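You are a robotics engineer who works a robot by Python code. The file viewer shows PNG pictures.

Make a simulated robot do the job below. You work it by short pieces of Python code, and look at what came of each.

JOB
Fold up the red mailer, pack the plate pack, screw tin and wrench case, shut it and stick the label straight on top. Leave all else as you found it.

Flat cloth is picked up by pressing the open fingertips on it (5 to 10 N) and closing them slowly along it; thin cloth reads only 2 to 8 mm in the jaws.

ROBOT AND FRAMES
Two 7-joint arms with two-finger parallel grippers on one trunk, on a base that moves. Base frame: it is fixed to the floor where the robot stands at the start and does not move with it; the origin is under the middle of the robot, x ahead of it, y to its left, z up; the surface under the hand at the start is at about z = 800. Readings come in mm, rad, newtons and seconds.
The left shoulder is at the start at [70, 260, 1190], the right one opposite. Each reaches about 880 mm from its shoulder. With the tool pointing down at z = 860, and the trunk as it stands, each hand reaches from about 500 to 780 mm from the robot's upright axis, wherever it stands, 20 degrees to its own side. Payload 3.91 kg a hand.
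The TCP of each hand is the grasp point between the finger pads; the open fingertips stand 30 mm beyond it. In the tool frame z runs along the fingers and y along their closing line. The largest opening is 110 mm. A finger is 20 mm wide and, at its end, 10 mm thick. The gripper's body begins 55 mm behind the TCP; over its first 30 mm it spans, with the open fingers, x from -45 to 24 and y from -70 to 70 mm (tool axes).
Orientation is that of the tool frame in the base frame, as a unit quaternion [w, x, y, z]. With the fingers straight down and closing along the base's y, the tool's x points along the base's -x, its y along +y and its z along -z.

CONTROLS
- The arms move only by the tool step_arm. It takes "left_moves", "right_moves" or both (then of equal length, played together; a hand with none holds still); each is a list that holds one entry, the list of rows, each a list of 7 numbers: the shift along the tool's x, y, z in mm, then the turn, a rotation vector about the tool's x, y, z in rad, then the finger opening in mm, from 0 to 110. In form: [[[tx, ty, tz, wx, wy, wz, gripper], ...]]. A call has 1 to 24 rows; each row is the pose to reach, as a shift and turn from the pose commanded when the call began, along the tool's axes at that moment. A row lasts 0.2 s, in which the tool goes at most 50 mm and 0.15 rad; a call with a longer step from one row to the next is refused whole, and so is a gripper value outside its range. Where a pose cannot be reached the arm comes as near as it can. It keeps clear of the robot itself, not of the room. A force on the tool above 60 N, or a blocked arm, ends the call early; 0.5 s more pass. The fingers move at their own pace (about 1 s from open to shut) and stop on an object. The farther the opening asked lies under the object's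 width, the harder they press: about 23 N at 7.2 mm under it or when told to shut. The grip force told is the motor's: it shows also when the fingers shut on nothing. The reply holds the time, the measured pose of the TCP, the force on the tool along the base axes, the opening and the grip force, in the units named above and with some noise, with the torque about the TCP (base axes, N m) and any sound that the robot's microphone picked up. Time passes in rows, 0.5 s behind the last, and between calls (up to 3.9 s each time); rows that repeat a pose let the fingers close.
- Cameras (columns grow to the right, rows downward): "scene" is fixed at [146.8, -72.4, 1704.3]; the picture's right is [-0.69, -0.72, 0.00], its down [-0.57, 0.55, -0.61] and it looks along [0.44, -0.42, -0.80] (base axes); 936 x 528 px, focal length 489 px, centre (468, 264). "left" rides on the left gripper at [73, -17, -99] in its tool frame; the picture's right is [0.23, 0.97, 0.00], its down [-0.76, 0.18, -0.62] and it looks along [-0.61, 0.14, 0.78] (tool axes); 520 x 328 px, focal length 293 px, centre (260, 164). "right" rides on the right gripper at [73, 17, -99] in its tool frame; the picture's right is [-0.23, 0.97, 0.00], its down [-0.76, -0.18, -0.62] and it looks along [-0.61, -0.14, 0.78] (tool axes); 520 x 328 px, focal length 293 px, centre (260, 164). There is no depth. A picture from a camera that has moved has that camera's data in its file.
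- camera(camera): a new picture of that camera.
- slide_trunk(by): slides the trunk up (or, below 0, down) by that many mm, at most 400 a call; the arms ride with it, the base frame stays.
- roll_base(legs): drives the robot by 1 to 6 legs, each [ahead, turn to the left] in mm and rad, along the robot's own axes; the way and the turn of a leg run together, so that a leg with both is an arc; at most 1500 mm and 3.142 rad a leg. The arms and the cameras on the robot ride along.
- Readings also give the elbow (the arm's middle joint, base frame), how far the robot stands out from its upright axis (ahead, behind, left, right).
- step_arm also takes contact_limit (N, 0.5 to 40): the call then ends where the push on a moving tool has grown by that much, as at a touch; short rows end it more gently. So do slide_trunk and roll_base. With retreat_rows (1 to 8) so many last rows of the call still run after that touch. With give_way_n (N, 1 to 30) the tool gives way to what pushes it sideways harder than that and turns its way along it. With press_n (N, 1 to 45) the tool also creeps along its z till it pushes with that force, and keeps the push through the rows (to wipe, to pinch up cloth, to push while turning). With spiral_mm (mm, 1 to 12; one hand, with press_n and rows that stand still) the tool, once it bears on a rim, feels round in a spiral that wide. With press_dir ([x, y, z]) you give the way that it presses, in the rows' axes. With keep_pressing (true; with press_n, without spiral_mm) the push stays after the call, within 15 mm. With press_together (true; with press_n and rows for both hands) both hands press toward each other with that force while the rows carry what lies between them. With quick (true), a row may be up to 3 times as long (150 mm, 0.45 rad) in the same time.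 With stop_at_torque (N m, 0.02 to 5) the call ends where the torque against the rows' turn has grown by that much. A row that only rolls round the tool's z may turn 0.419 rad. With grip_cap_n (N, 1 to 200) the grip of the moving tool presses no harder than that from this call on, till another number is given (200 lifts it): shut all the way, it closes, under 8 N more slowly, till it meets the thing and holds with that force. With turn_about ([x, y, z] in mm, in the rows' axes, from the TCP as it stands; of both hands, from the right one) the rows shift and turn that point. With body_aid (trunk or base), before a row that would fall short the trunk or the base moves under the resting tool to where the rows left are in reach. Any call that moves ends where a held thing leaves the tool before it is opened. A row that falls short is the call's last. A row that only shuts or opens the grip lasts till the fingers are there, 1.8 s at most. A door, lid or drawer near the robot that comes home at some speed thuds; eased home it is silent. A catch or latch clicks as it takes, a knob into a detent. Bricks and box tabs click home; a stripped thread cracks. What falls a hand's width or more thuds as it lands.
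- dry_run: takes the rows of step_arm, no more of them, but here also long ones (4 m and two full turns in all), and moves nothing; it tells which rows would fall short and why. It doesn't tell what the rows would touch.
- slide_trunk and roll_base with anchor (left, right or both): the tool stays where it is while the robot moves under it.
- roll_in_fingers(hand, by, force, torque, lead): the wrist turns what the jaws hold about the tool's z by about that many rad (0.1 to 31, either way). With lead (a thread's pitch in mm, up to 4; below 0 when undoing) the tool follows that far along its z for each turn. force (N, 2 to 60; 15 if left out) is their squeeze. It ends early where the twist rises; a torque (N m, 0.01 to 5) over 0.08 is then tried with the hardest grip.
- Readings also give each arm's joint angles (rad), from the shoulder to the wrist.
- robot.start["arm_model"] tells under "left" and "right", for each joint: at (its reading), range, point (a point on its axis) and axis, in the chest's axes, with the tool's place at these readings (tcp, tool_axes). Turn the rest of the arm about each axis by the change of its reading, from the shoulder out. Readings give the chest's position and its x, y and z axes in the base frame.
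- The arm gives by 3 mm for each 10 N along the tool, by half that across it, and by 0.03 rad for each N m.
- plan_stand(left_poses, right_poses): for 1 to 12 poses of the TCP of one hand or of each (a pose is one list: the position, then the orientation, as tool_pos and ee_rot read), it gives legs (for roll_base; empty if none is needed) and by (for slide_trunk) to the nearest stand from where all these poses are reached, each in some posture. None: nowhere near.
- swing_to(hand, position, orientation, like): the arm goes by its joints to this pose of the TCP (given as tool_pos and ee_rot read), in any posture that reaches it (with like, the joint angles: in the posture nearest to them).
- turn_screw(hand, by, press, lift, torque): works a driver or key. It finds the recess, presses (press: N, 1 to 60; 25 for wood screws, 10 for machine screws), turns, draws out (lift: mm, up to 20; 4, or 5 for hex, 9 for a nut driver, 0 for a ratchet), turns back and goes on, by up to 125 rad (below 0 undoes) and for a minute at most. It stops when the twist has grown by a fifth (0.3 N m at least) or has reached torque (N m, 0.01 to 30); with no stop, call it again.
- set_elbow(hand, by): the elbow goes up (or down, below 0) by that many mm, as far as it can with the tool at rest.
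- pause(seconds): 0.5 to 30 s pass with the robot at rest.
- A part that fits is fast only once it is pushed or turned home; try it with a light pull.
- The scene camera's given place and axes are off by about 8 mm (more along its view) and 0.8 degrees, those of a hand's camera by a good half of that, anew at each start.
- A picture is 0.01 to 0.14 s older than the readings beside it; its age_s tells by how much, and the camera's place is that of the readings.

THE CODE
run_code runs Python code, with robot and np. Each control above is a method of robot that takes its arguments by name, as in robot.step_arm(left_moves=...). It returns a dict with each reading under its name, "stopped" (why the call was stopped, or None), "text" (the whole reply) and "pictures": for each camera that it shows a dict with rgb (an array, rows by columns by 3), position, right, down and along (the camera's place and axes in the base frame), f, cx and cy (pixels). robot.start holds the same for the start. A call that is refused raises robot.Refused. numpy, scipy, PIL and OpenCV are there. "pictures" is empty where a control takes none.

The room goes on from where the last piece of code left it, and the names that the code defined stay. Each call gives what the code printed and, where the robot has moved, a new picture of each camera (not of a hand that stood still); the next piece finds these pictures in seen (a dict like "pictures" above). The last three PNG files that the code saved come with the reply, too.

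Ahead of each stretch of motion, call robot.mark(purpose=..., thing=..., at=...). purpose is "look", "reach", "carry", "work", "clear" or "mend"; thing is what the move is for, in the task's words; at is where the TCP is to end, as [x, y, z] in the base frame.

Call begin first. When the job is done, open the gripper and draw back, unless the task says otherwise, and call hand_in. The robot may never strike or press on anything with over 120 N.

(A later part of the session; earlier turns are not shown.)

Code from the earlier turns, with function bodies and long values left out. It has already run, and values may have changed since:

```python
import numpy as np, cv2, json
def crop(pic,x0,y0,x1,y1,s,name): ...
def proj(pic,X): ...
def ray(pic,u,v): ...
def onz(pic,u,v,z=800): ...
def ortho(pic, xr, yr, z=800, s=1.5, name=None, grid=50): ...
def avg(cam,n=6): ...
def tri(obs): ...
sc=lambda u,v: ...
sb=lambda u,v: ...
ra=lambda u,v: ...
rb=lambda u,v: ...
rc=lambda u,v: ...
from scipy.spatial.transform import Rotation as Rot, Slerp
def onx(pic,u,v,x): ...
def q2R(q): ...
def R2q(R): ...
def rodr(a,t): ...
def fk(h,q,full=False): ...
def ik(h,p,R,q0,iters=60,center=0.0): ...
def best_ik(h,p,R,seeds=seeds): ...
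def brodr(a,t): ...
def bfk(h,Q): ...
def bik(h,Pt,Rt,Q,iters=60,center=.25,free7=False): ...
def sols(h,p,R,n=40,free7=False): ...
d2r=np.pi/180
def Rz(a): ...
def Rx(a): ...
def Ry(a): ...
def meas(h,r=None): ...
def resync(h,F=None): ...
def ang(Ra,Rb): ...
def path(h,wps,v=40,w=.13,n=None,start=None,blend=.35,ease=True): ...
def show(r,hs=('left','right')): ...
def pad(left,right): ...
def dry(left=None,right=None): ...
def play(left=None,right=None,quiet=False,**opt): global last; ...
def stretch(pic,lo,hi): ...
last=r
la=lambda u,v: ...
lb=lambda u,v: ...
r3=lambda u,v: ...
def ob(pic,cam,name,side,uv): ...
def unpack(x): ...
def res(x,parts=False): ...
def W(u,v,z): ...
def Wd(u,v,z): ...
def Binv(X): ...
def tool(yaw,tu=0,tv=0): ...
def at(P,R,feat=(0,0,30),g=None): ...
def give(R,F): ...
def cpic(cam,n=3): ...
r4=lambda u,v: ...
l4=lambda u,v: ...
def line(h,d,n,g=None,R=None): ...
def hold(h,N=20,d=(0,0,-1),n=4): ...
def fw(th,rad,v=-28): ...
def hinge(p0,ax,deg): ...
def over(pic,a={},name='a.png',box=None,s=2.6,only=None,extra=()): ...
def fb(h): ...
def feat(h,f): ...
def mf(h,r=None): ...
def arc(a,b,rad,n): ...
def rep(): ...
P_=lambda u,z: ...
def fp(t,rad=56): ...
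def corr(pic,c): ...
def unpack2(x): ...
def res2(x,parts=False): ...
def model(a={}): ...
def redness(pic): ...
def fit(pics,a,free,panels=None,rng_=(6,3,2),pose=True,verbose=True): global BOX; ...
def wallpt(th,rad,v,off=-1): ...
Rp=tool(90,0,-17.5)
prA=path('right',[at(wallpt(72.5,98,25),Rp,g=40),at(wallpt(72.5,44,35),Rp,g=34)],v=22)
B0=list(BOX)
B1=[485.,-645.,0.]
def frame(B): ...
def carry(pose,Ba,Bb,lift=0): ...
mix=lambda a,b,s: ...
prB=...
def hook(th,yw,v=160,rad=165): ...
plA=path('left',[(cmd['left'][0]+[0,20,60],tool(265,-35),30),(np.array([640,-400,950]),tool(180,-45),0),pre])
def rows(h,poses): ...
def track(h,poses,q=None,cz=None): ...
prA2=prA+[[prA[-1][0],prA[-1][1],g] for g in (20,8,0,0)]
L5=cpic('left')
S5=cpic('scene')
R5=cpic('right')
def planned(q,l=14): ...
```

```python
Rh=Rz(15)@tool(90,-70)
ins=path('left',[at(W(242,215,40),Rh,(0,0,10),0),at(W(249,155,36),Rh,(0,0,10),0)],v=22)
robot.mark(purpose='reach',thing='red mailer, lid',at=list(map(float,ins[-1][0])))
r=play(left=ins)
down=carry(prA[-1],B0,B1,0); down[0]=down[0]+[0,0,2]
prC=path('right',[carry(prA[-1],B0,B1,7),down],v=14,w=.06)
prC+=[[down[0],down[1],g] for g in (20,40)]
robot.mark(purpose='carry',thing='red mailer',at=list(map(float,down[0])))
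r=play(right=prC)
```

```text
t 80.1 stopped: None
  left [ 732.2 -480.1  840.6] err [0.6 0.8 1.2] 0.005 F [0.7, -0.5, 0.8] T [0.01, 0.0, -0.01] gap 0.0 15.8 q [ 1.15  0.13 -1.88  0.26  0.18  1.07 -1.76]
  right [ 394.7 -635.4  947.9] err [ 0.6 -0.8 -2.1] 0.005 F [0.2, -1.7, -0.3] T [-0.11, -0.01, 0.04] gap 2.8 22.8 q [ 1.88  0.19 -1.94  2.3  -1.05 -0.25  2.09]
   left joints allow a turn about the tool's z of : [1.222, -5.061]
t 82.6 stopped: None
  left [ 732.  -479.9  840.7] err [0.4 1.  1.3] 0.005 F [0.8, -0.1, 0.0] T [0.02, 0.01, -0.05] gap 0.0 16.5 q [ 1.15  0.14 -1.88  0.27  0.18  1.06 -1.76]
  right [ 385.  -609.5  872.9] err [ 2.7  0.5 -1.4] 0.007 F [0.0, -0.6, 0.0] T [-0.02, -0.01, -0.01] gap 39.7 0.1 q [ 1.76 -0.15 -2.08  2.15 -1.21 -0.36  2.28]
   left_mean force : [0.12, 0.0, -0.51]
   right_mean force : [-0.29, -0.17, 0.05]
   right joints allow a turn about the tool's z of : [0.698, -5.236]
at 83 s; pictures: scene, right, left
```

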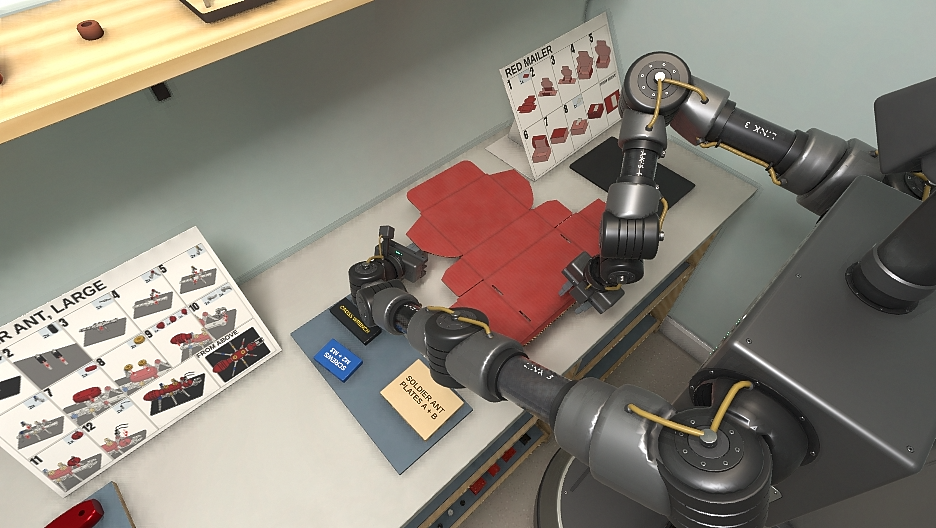

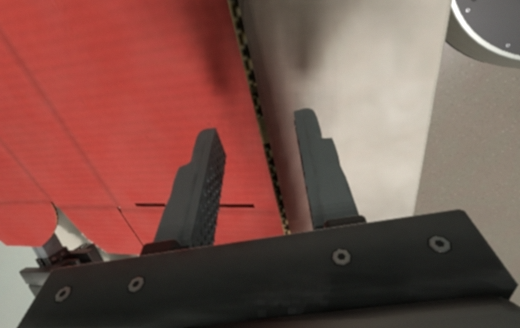

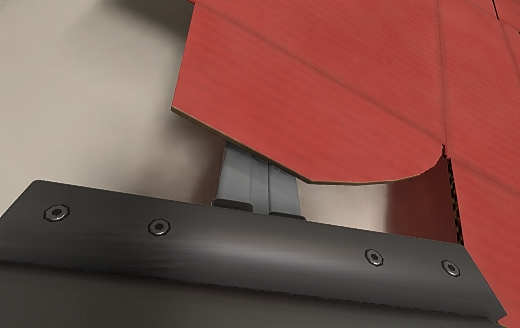

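```python
RH1=tool(90,35)
pr=path('right',[at(W(-112,25,100),Rp,g=45),at(W(-40,-20,100),tool(90,18,-6),g=55),at(W(-8,-50,45),RH1,(10,0,30),55),at(W(-8,-50,6),RH1,(10,0,30),55)],v=28)
dry(None,pr)
robot.mark(purpose='work',thing='red mailer, hold the base down',at=list(map(float,pr[-1][0])))
r=play(right=pr)
r=hold('right',30,n=5)
```

```text
DRY every row is in reach
t 85.4 stopped: None
  left [ 731.8 -479.8  840.5] err [0.2 1.1 1.1] 0.009 F [0.0, 0.5, -1.5] T [-0.06, -0.02, 0.02] gap 0.0 16.2 q [ 1.15  0.13 -1.88  0.26  0.17  1.07 -1.77]
  right [ 480.6 -704.6  835.7] err [ 3.6 -0.6 -0.6] 0.017 F [0.5, -0.2, 7.0] T [0.06, 0.06, -0.01] gap 54.6 0.2 q [ 1.47  0.65 -1.97  1.84 -0.57  0.05  1.13]
   right joints allow a turn about the tool's z of : [1.92, -4.189]
t 86.6 stopped: None
  left [ 729.8 -480.8  842.8] err [-1.8  0.1  3.4] 0.005 F [1.8, 0.6, -1.3] T [-0.04, 0.02, -0.03] gap 0.0 15.9 q [ 1.15  0.13 -1.88  0.25  0.17  1.07 -1.77]
  right [ 481.2 -703.5  832.7] err [-0.1 -3.1  7.8] 0.0 F [-0.7, -4.4, 30.4] T [0.15, 0.48, 0.01] gap 54.4 0.0 q [ 1.45  0.65 -1.96  1.83 -0.56  0.06  1.12]
   left_mean force : [1.21, 0.51, -1.34]
   right_mean force : [0.41, -3.2, 21.79]
   right_still pressing with : 30
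   right joints allow a turn about the tool's z of : [1.92, -4.189]
at 87 s; pictures: scene, right
```

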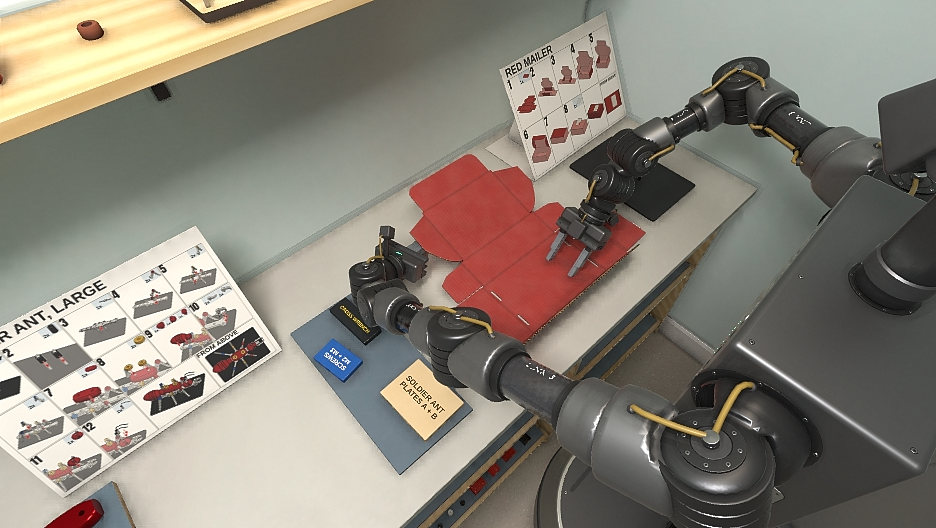

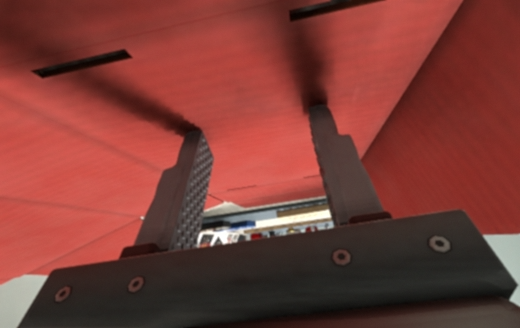

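```python
R5=cpic('right'); L5=cpic('left'); S5=cpic('scene')
ANG=fit([S5],dict(front=72,back=11,lid=6,wL=6),['back','lid','wL'],panels=['back','lid','tuck','wL','wR','eBL','eBR','sL','sR','iL','iR'],rng_=(8,4,2))
over(S5,ANG,name='a.png',box=(390,130,670,360),s=5); over(R5,ANG,name='b.png'); over(L5,ANG,name='c.png')
```

```text
fit [ 483.8 -642.2   -1.2] {'front': 72, 'back': np.float64(12.4), 'lid': np.float64(4.8), 'wL': np.float64(16.4)} n [169] med 0.3
at 87 s; pictures: a.png, b.png, c.png
```

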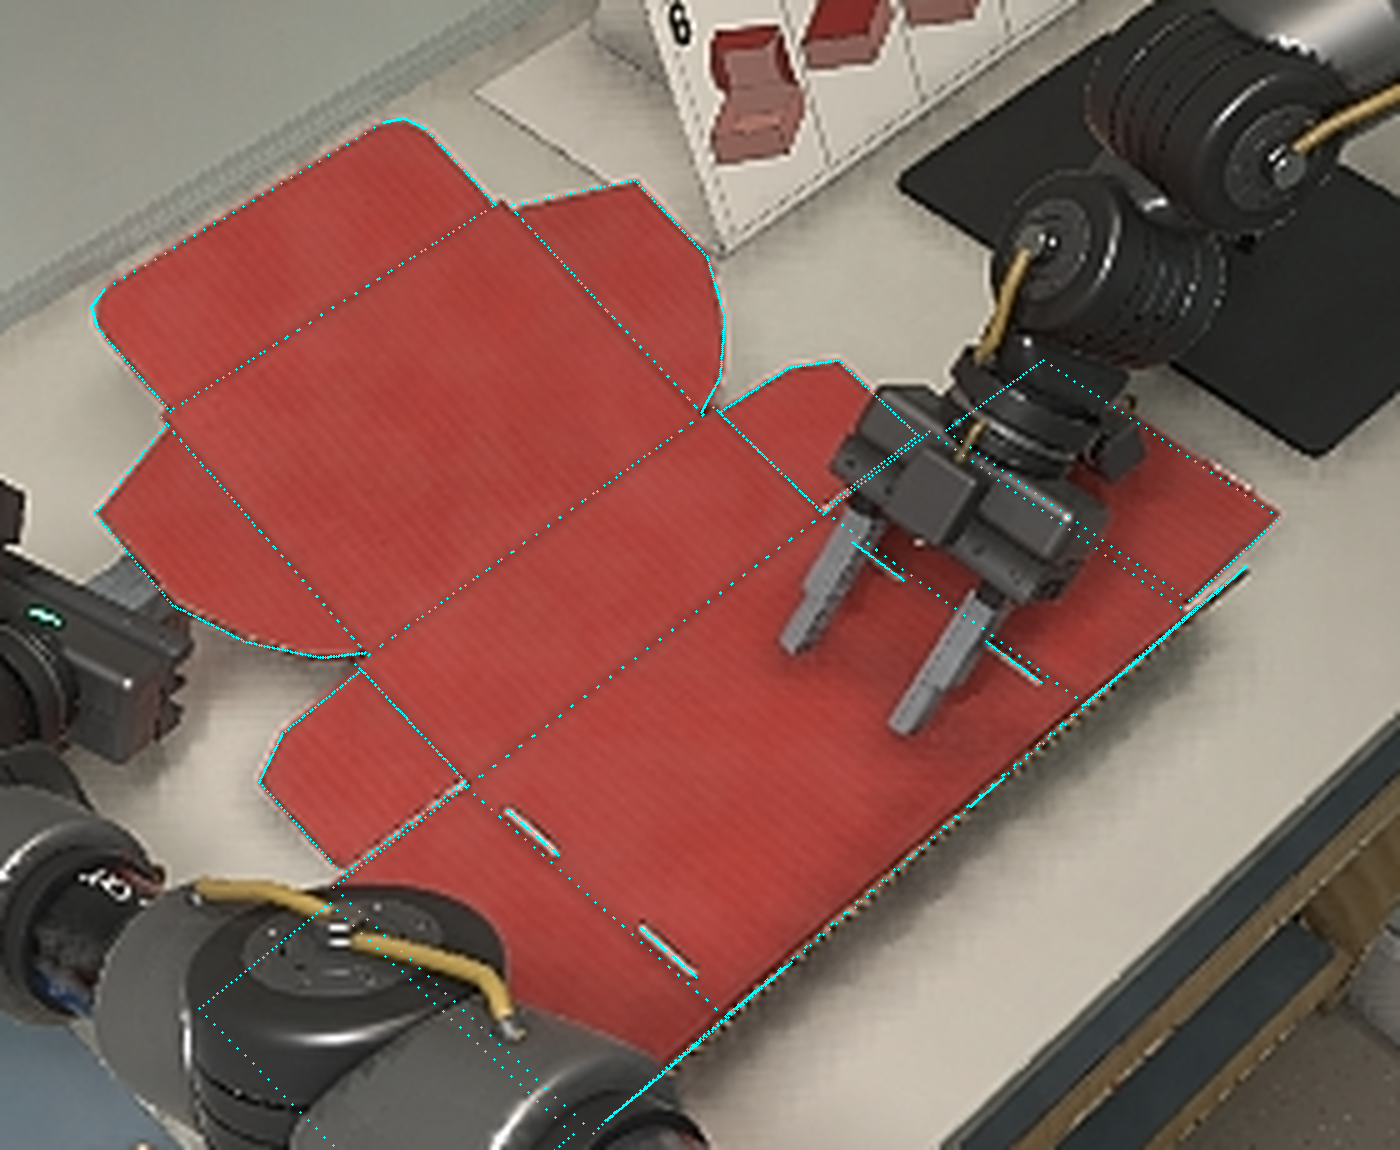

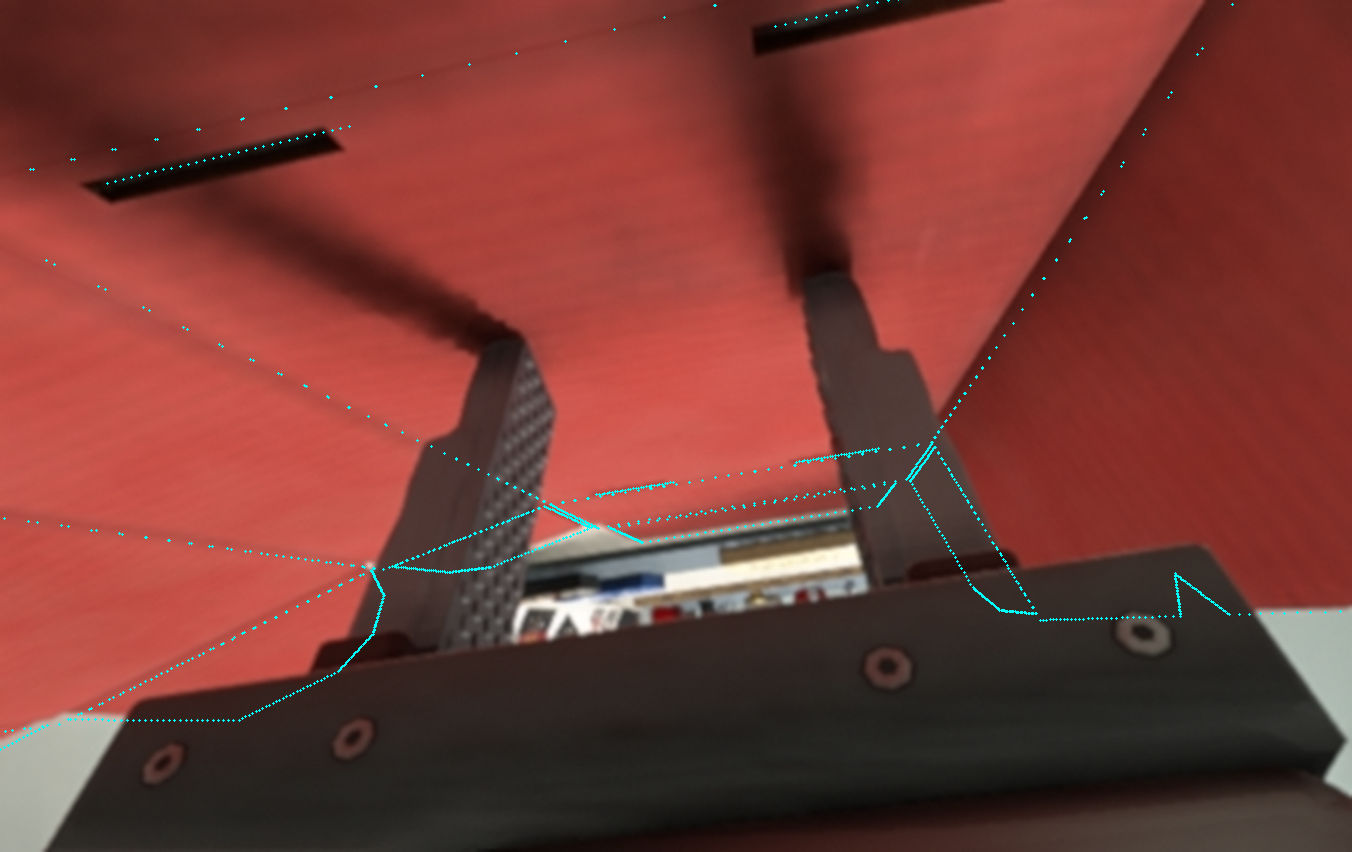

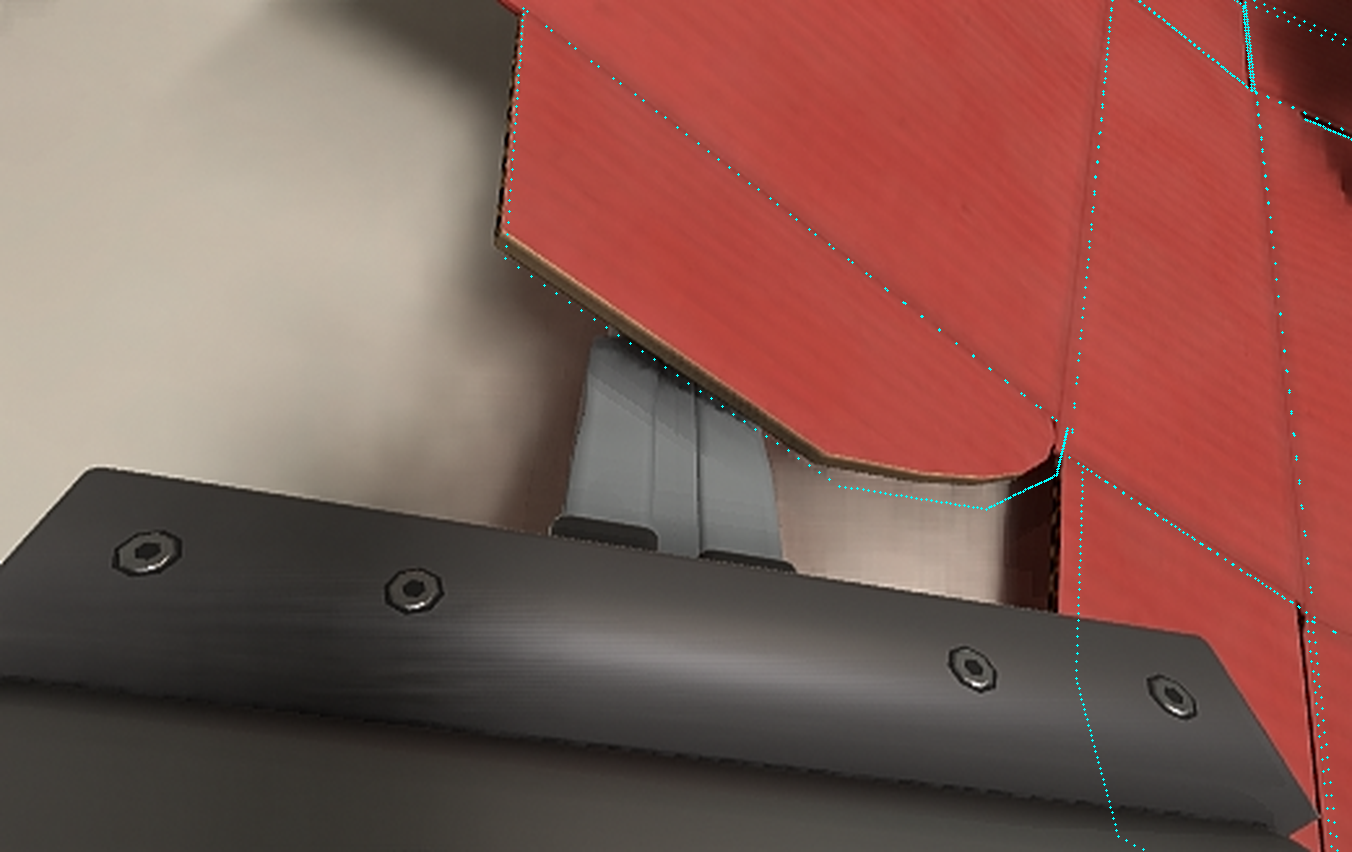

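```python
resync('left')
def hook(th,yw,v=146,rad=176): return list(at(W(79.5+rad*np.cos(th*d2r),v,2+rad*np.sin(th*d2r)),Rz(yw)@tool(90,-70),(0,0,10),0))
yw=lambda t:max(0,15*(1-(t-12)/70))
l=path('left',[hook(15,15,148,173)]+[hook(t,yw(t)) for t in np.linspace(22,48,4)],v=15)
robot.mark(purpose='work',thing='red mailer, fold up the back wall',at=list(map(float,hook(85,0)[0])))
r=play(left=l+l[-1:]*2)
S5=cpic('scene')
ANG=fit([S5],dict(front=72,back=48,lid=6,wL=12),['back','lid','wL'],panels=['back','lid','tuck','wL','wR','eBL','eBR','sL','sR','iL','iR'],rng_=(8,4,2))
over(S5,ANG,name='a.png',box=(390,110,670,360),s=5)
```

```text
t 89.1 stopped: None
  left [ 683.7 -491.4  936.5] err [ 0.5 -0.3  0.3] 0.005 F [0.5, 1.3, -2.0] T [0.02, -0.03, 0.05] gap 0.0 16.2 q [ 1.41  0.42 -1.95  0.98  0.05  0.85 -1.8 ]
  right [ 481.3 -703.6  832.7] err [-0.  -3.2  7.8] 0.003 F [-0.6, -4.2, 29.8] T [0.14, 0.46, -0.03] gap 54.4 0.0 q [ 1.46  0.65 -1.96  1.83 -0.57  0.06  1.12]
   left_mean force : [0.54, 1.82, -2.26]
   right_mean force : [0.29, -4.59, 29.57]
   right_still pressing with : 30
   left joints allow a turn about the tool's z of : [1.92, -5.934]
fit [ 485.  -642.    -1.6] {'front': 72, 'back': np.float64(46.0), 'lid': np.float64(5.6), 'wL': np.float64(29.8)} n [170] med 0.24
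at 89 s; pictures: scene, left, a.png
```

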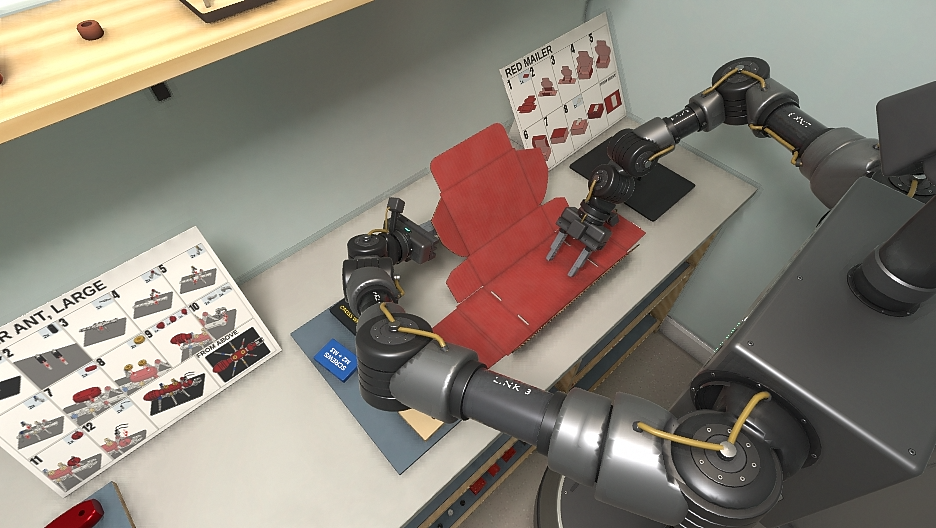

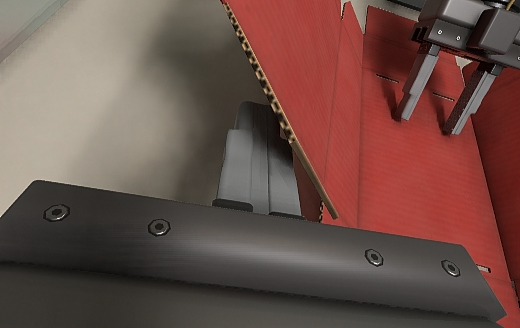

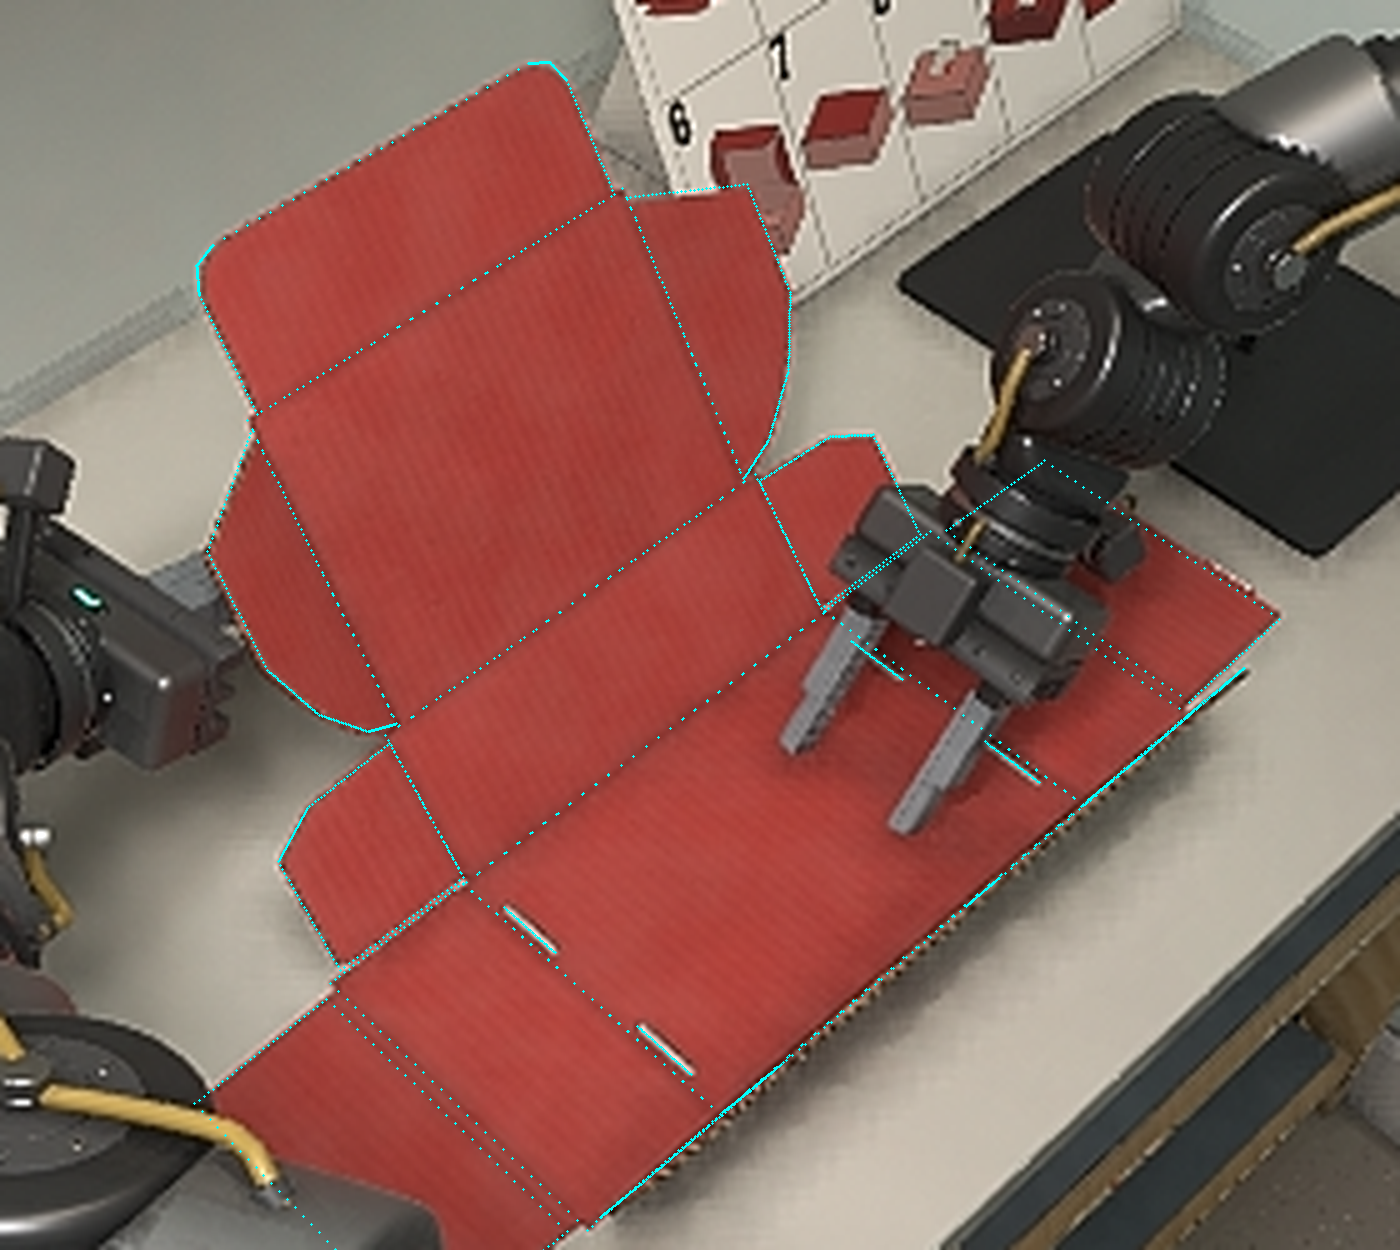

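```python
l=path('left',[hook(t,y_,144,176) for t,y_ in ((56,0),(66,-7),(76,-12),(84,-12))],v=16)
dry(l,None)
r=play(left=l+l[-1:]*2)
S5=cpic('scene')
PN=['back','lid','tuck','wL','wR','eBL','eBR','sL','sR','iL','iR']
ANG=fit([S5],dict(front=72,back=84,lid=6,wL=20),['back','lid','wL'],panels=PN,rng_=(8,4,2))
over(S5,ANG,name='a.png',box=(390,110,670,360),s=5)
l=path('left',[hook(t,y_,144,176) for t,y_ in ((72,-9),(60,-3),(48,4))],v=22)
r=play(left=l+l[-1:]*2)
S5=cpic('scene')
ANG=fit([S5],dict(front=72,back=48,lid=2,wL=15),['back','lid','wL'],panels=PN,rng_=(8,4,2))
over(S5,ANG,name='b.png',box=(390,110,670,360),s=5)
```

```text
DRY every row is in reach
t 91.4 stopped: None
  left [ 592.3 -490.6  980.2] err [ 3.2  1.  -0.3] 0.005 F [0.6, -0.2, -1.2] T [0.01, -0.04, 0.05] gap 0.0 16.6 q [ 1.56  0.51 -2.06  1.26  0.04  1.02 -1.88]
  right [ 481.3 -703.6  832.7] err [-0.  -3.2  7.8] 0.002 F [0.3, -3.8, 29.5] T [0.19, 0.43, -0.04] gap 54.4 0.0 q [ 1.46  0.65 -1.96  1.83 -0.57  0.06  1.12]
   left_mean force : [1.28, 0.43, -1.16]
   right_mean force : [-0.34, -4.15, 29.03]
   right_still pressing with : 30
   left joints allow a turn about the tool's z of : [1.571, -5.76]
fit [ 484.9 -642.7   -1.7] {'front': 72, 'back': np.float64(83.8), 'lid': np.float64(6.3), 'wL': np.float64(14.7)} n [173] med 0.35
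t 94.1 stopped: None
  left [ 688.8 -493.   933.4] err [ 2.9  2.1 -2.8] 0.006 F [0.4, 0.6, -1.0] T [-0.01, 0.03, -0.02] gap 0.0 16.3 q [ 1.39  0.36 -1.95  0.84  0.06  0.99 -1.81]
  right [ 481.3 -703.5  832.7] err [-0.  -3.1  7.8] 0.002 F [0.6, -3.4, 28.7] T [0.16, 0.41, -0.07] gap 54.4 0.1 q [ 1.46  0.65 -1.96  1.83 -0.57  0.07  1.12]
   left_mean force : [0.53, 0.28, -0.35]
   right_mean force : [0.47, -3.71, 28.78]
   right_still pressing with : 30
   left joints allow a turn about the tool's z of : [2.094, -5.76]
fit [ 485.2 -642.    -1.6] {'front': 72, 'back': np.float64(50.5), 'lid': np.float64(0.9), 'wL': np.float64(18.1)} n [162] med 0.24
at 94 s; pictures: scene, left, a.png, b.png
```

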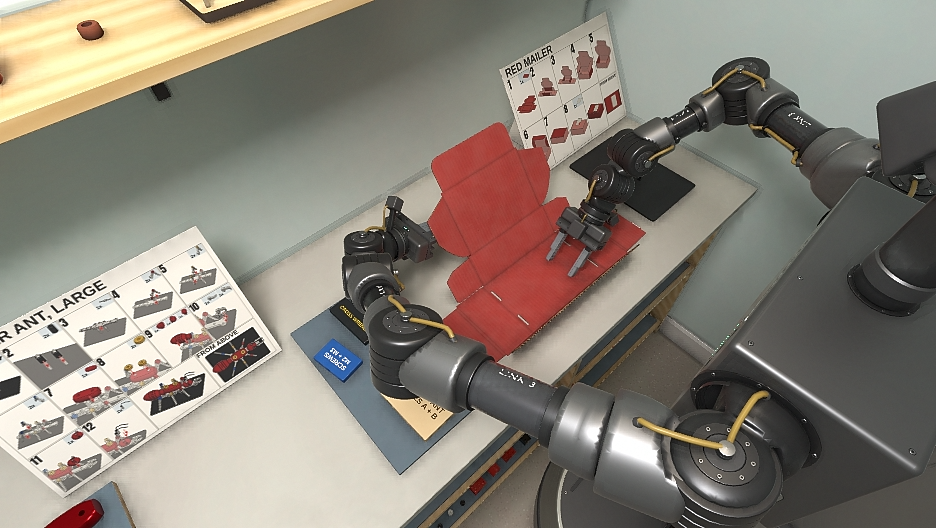

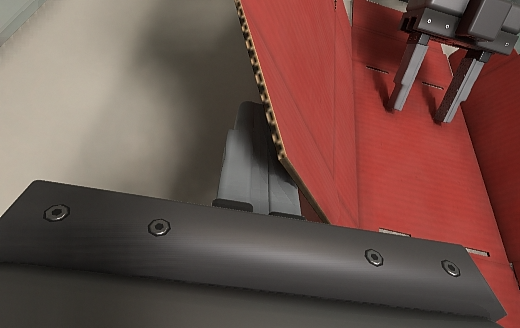

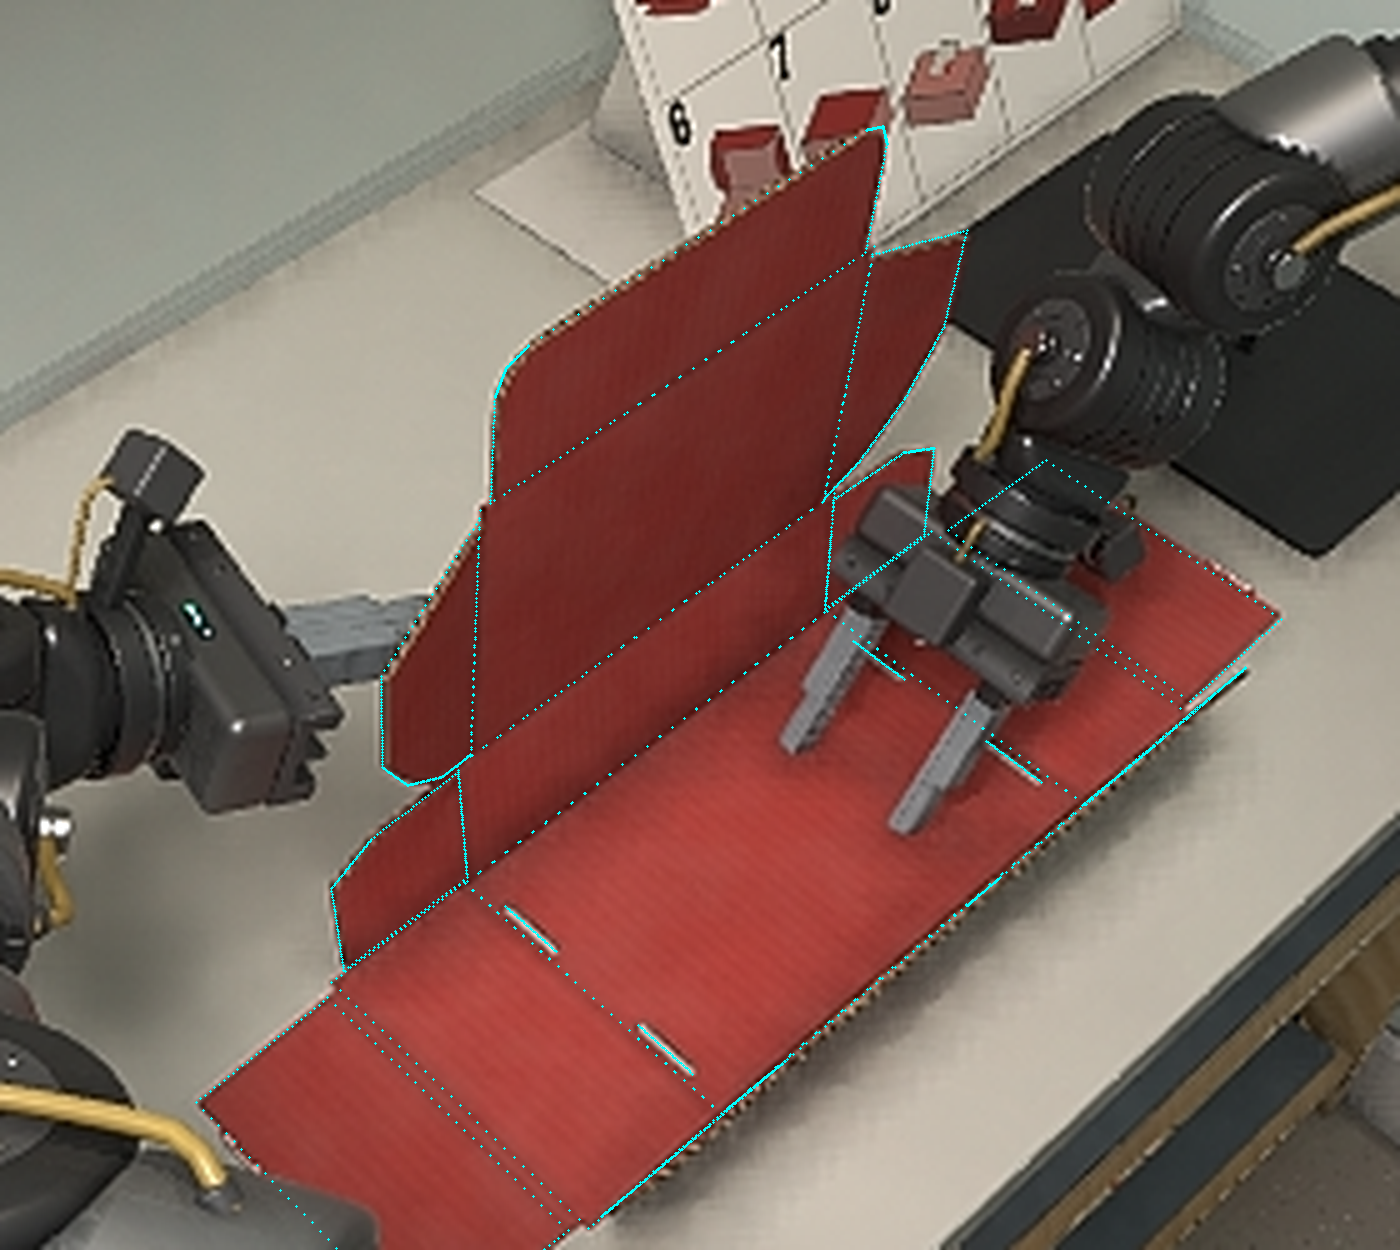

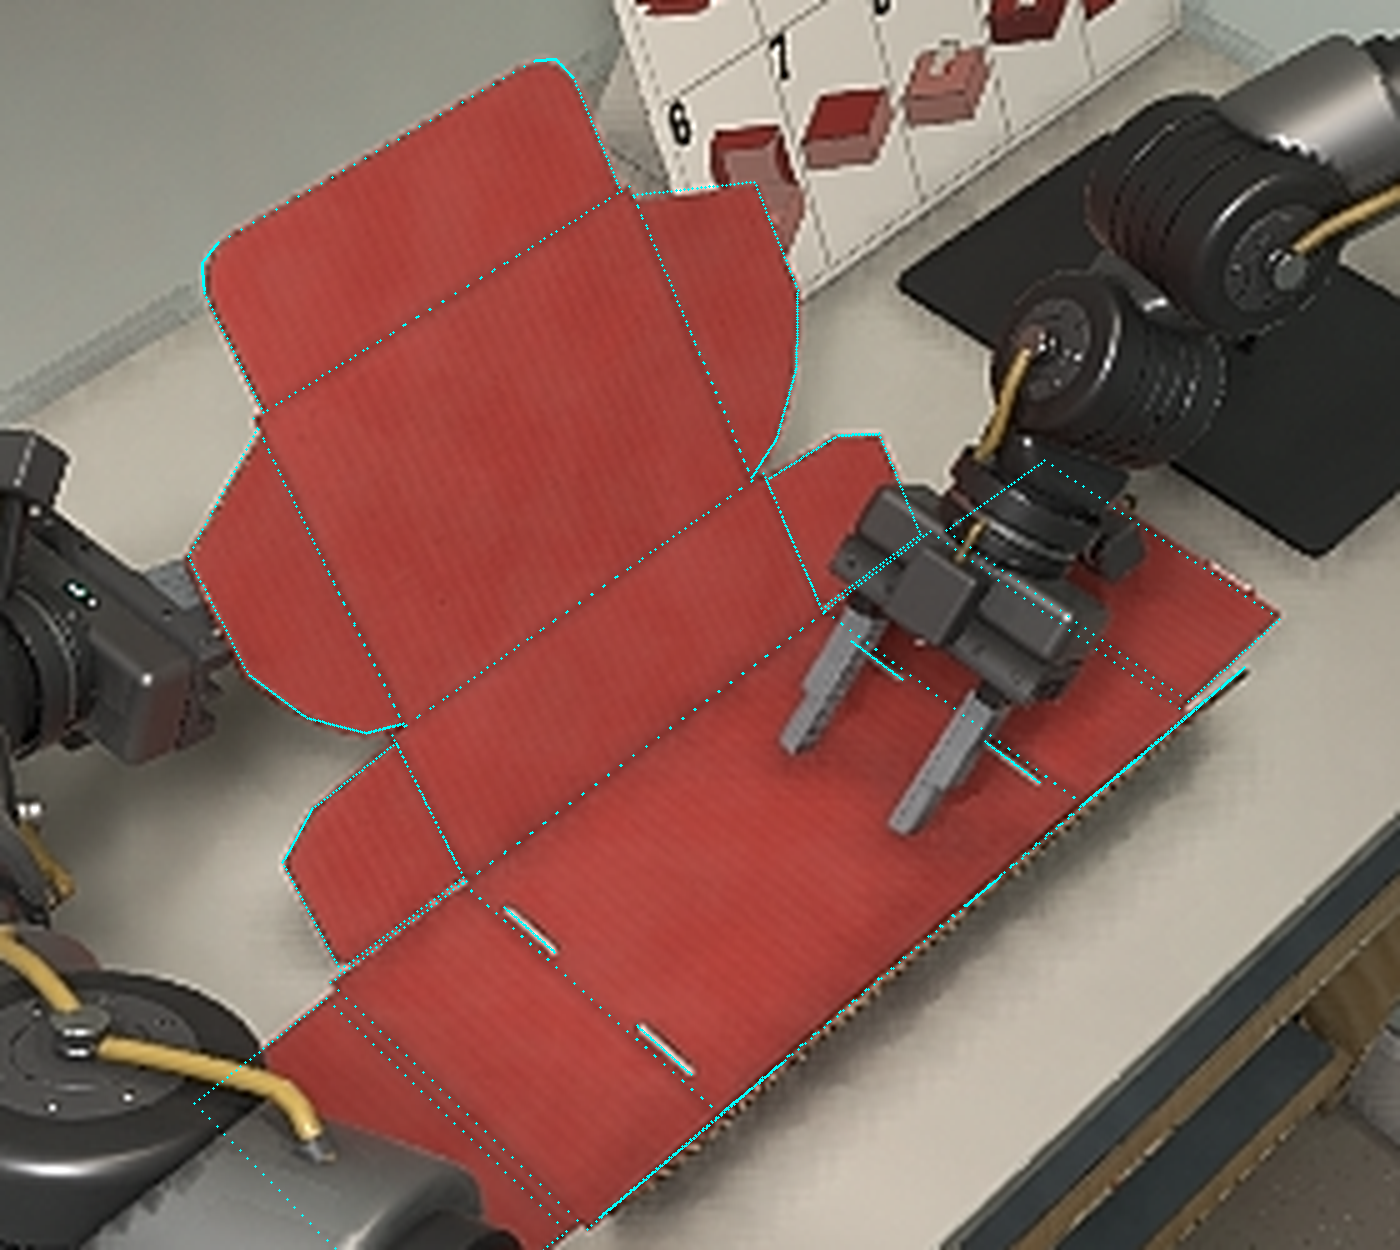

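```python
resync('right',last['right_force']); resync('left')
RH2=tool(90,20)
l=path('left',[hook(43,6,144,176)],n=3)
robot.mark(purpose='work',thing='red mailer, hold the side panel down',at=list(map(float,at(W(0,-235,2),RH2,(10,0,30))[0])))
r=play(left=l,quiet=True)
pr=path('right',[at(W(-6,-60,28),RH1,(10,0,30),60),at(W(0,-225,28),RH2,(10,0,30),100),at(W(0,-235,6),RH2,(10,0,30),100)],v=35)
dry(None,pr)
r=play(right=pr)
r=hold('right',30,n=5)
S5=cpic('scene')
ANG=fit([S5],ANG,['back','lid','wL'],panels=PN,rng_=(8,4,2))
```

```text
DRY every row is in reach
t 97.4 stopped: None
  left [ 699.4 -495.8  925.1] err [ 2.7 -1.1 -0.4] 0.007 F [0.0, -0.2, -0.6] T [0.0, -0.02, 0.0] gap 0.0 16.3 q [ 1.38  0.34 -1.94  0.8   0.06  0.97 -1.81]
  right [ 477.6 -879.7  835.2] err [-0.9 -1.9 -2.4] 0.015 F [0.5, 0.1, 0.2] T [0.0, 0.04, -0.01] gap 99.9 0.1 q [ 1.64  0.88 -2.11  1.85 -0.81  0.1   0.98]
   right joints allow a turn about the tool's z of : [2.094, -4.014]
t 98.6 stopped: None
  left [ 694.7 -495.8  926. ] err [-2.  -1.1  0.5] 0.006 F [0.2, 0.4, 0.1] T [0.02, -0.03, -0.02] gap 0.0 16.1 q [ 1.37  0.34 -1.94  0.8   0.06  0.98 -1.81]
  right [ 478.7 -879.8  834.5] err [-0.3 -2.1  8.9] 0.0 F [-1.8, -4.1, 30.6] T [-0.12, 0.36, 0.03] gap 99.9 0.0 q [ 1.64  0.87 -2.11  1.84 -0.81  0.11  0.98]
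   left_mean force : [0.47, 0.11, -0.41]
   right_mean force : [-1.64, -3.14, 21.75]
   right_still pressing with : 30
   right joints allow a turn about the tool's z of : [2.094, -4.014]
fit [ 478.5 -646.5   -0.7] {'front': 72, 'back': np.float64(45.0), 'lid': np.float64(0.5), 'wL': np.float64(14.1)} n [170] med 0.26
at 99 s; pictures: scene, right, left
```

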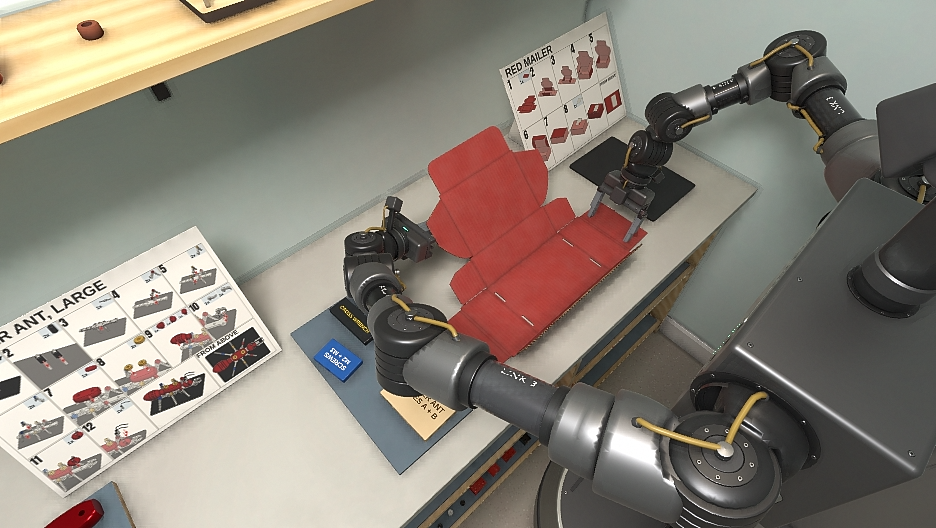

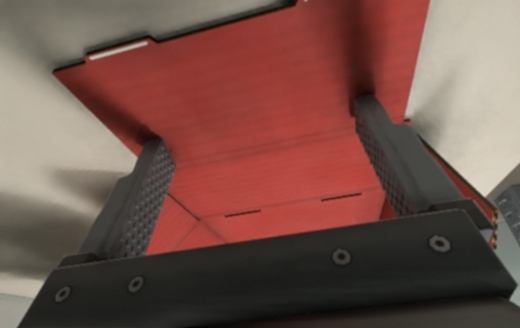

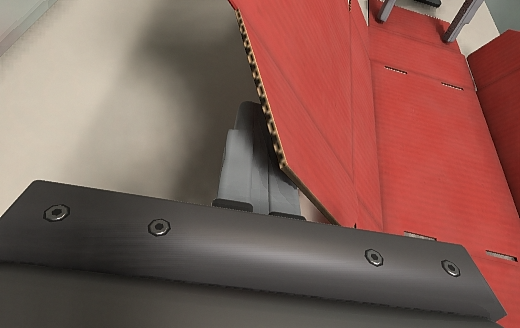

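```python
l=path('left',[hook(t,y_,144,176) for t,y_ in ((56,0),(66,-7),(76,-12),(88,-12),(100,-9),(112,-4),(124,0),(136,0))],v=22)
dry(l,None)
robot.mark(purpose='work',thing='red mailer, fold up the back wall',at=list(map(float,l[-1][0])))
r=play(left=l+l[-1:]*2)
S5=cpic('scene')
A2=fit([S5],dict(front=72,back=137,lid=7,wL=12),['back','lid'],panels=PN,rng_=(8,4,2),pose=False)
over(S5,A2,name='a.png',box=(390,130,670,380),s=5); over(cpic('left'),A2,name='b.png')
```

```text
DRY every row is in reach
t 102.4 stopped: None
  left [ 432.7 -493.6  928.7] err [-0.7 -1.1  1. ] 0.004 F [2.0, 0.0, 0.2] T [0.04, -0.07, 0.03] gap 0.0 15.8 q [ 1.49  0.8  -2.15  2.    0.08  0.31 -2.04]
  right [ 478.7 -879.7  834.5] err [-0.3 -2.   8.9] 0.003 F [-2.6, -3.7, 30.0] T [-0.14, 0.31, 0.03] gap 99.9 0.1 q [ 1.63  0.87 -2.11  1.84 -0.81  0.11  0.97]
   left_mean force : [1.98, 0.19, 0.73]
   right_mean force : [-2.63, -4.51, 30.32]
   right_still pressing with : 30
   left joints allow a turn about the tool's z of : [1.047, -5.061]
fit [ 478.5 -646.5   -0.7] {'front': 72, 'back': np.float64(126.4), 'lid': np.float64(22.3), 'wL': 12} n [130] med 0.3
at 102 s; pictures: scene, left, a.png, b.png
```

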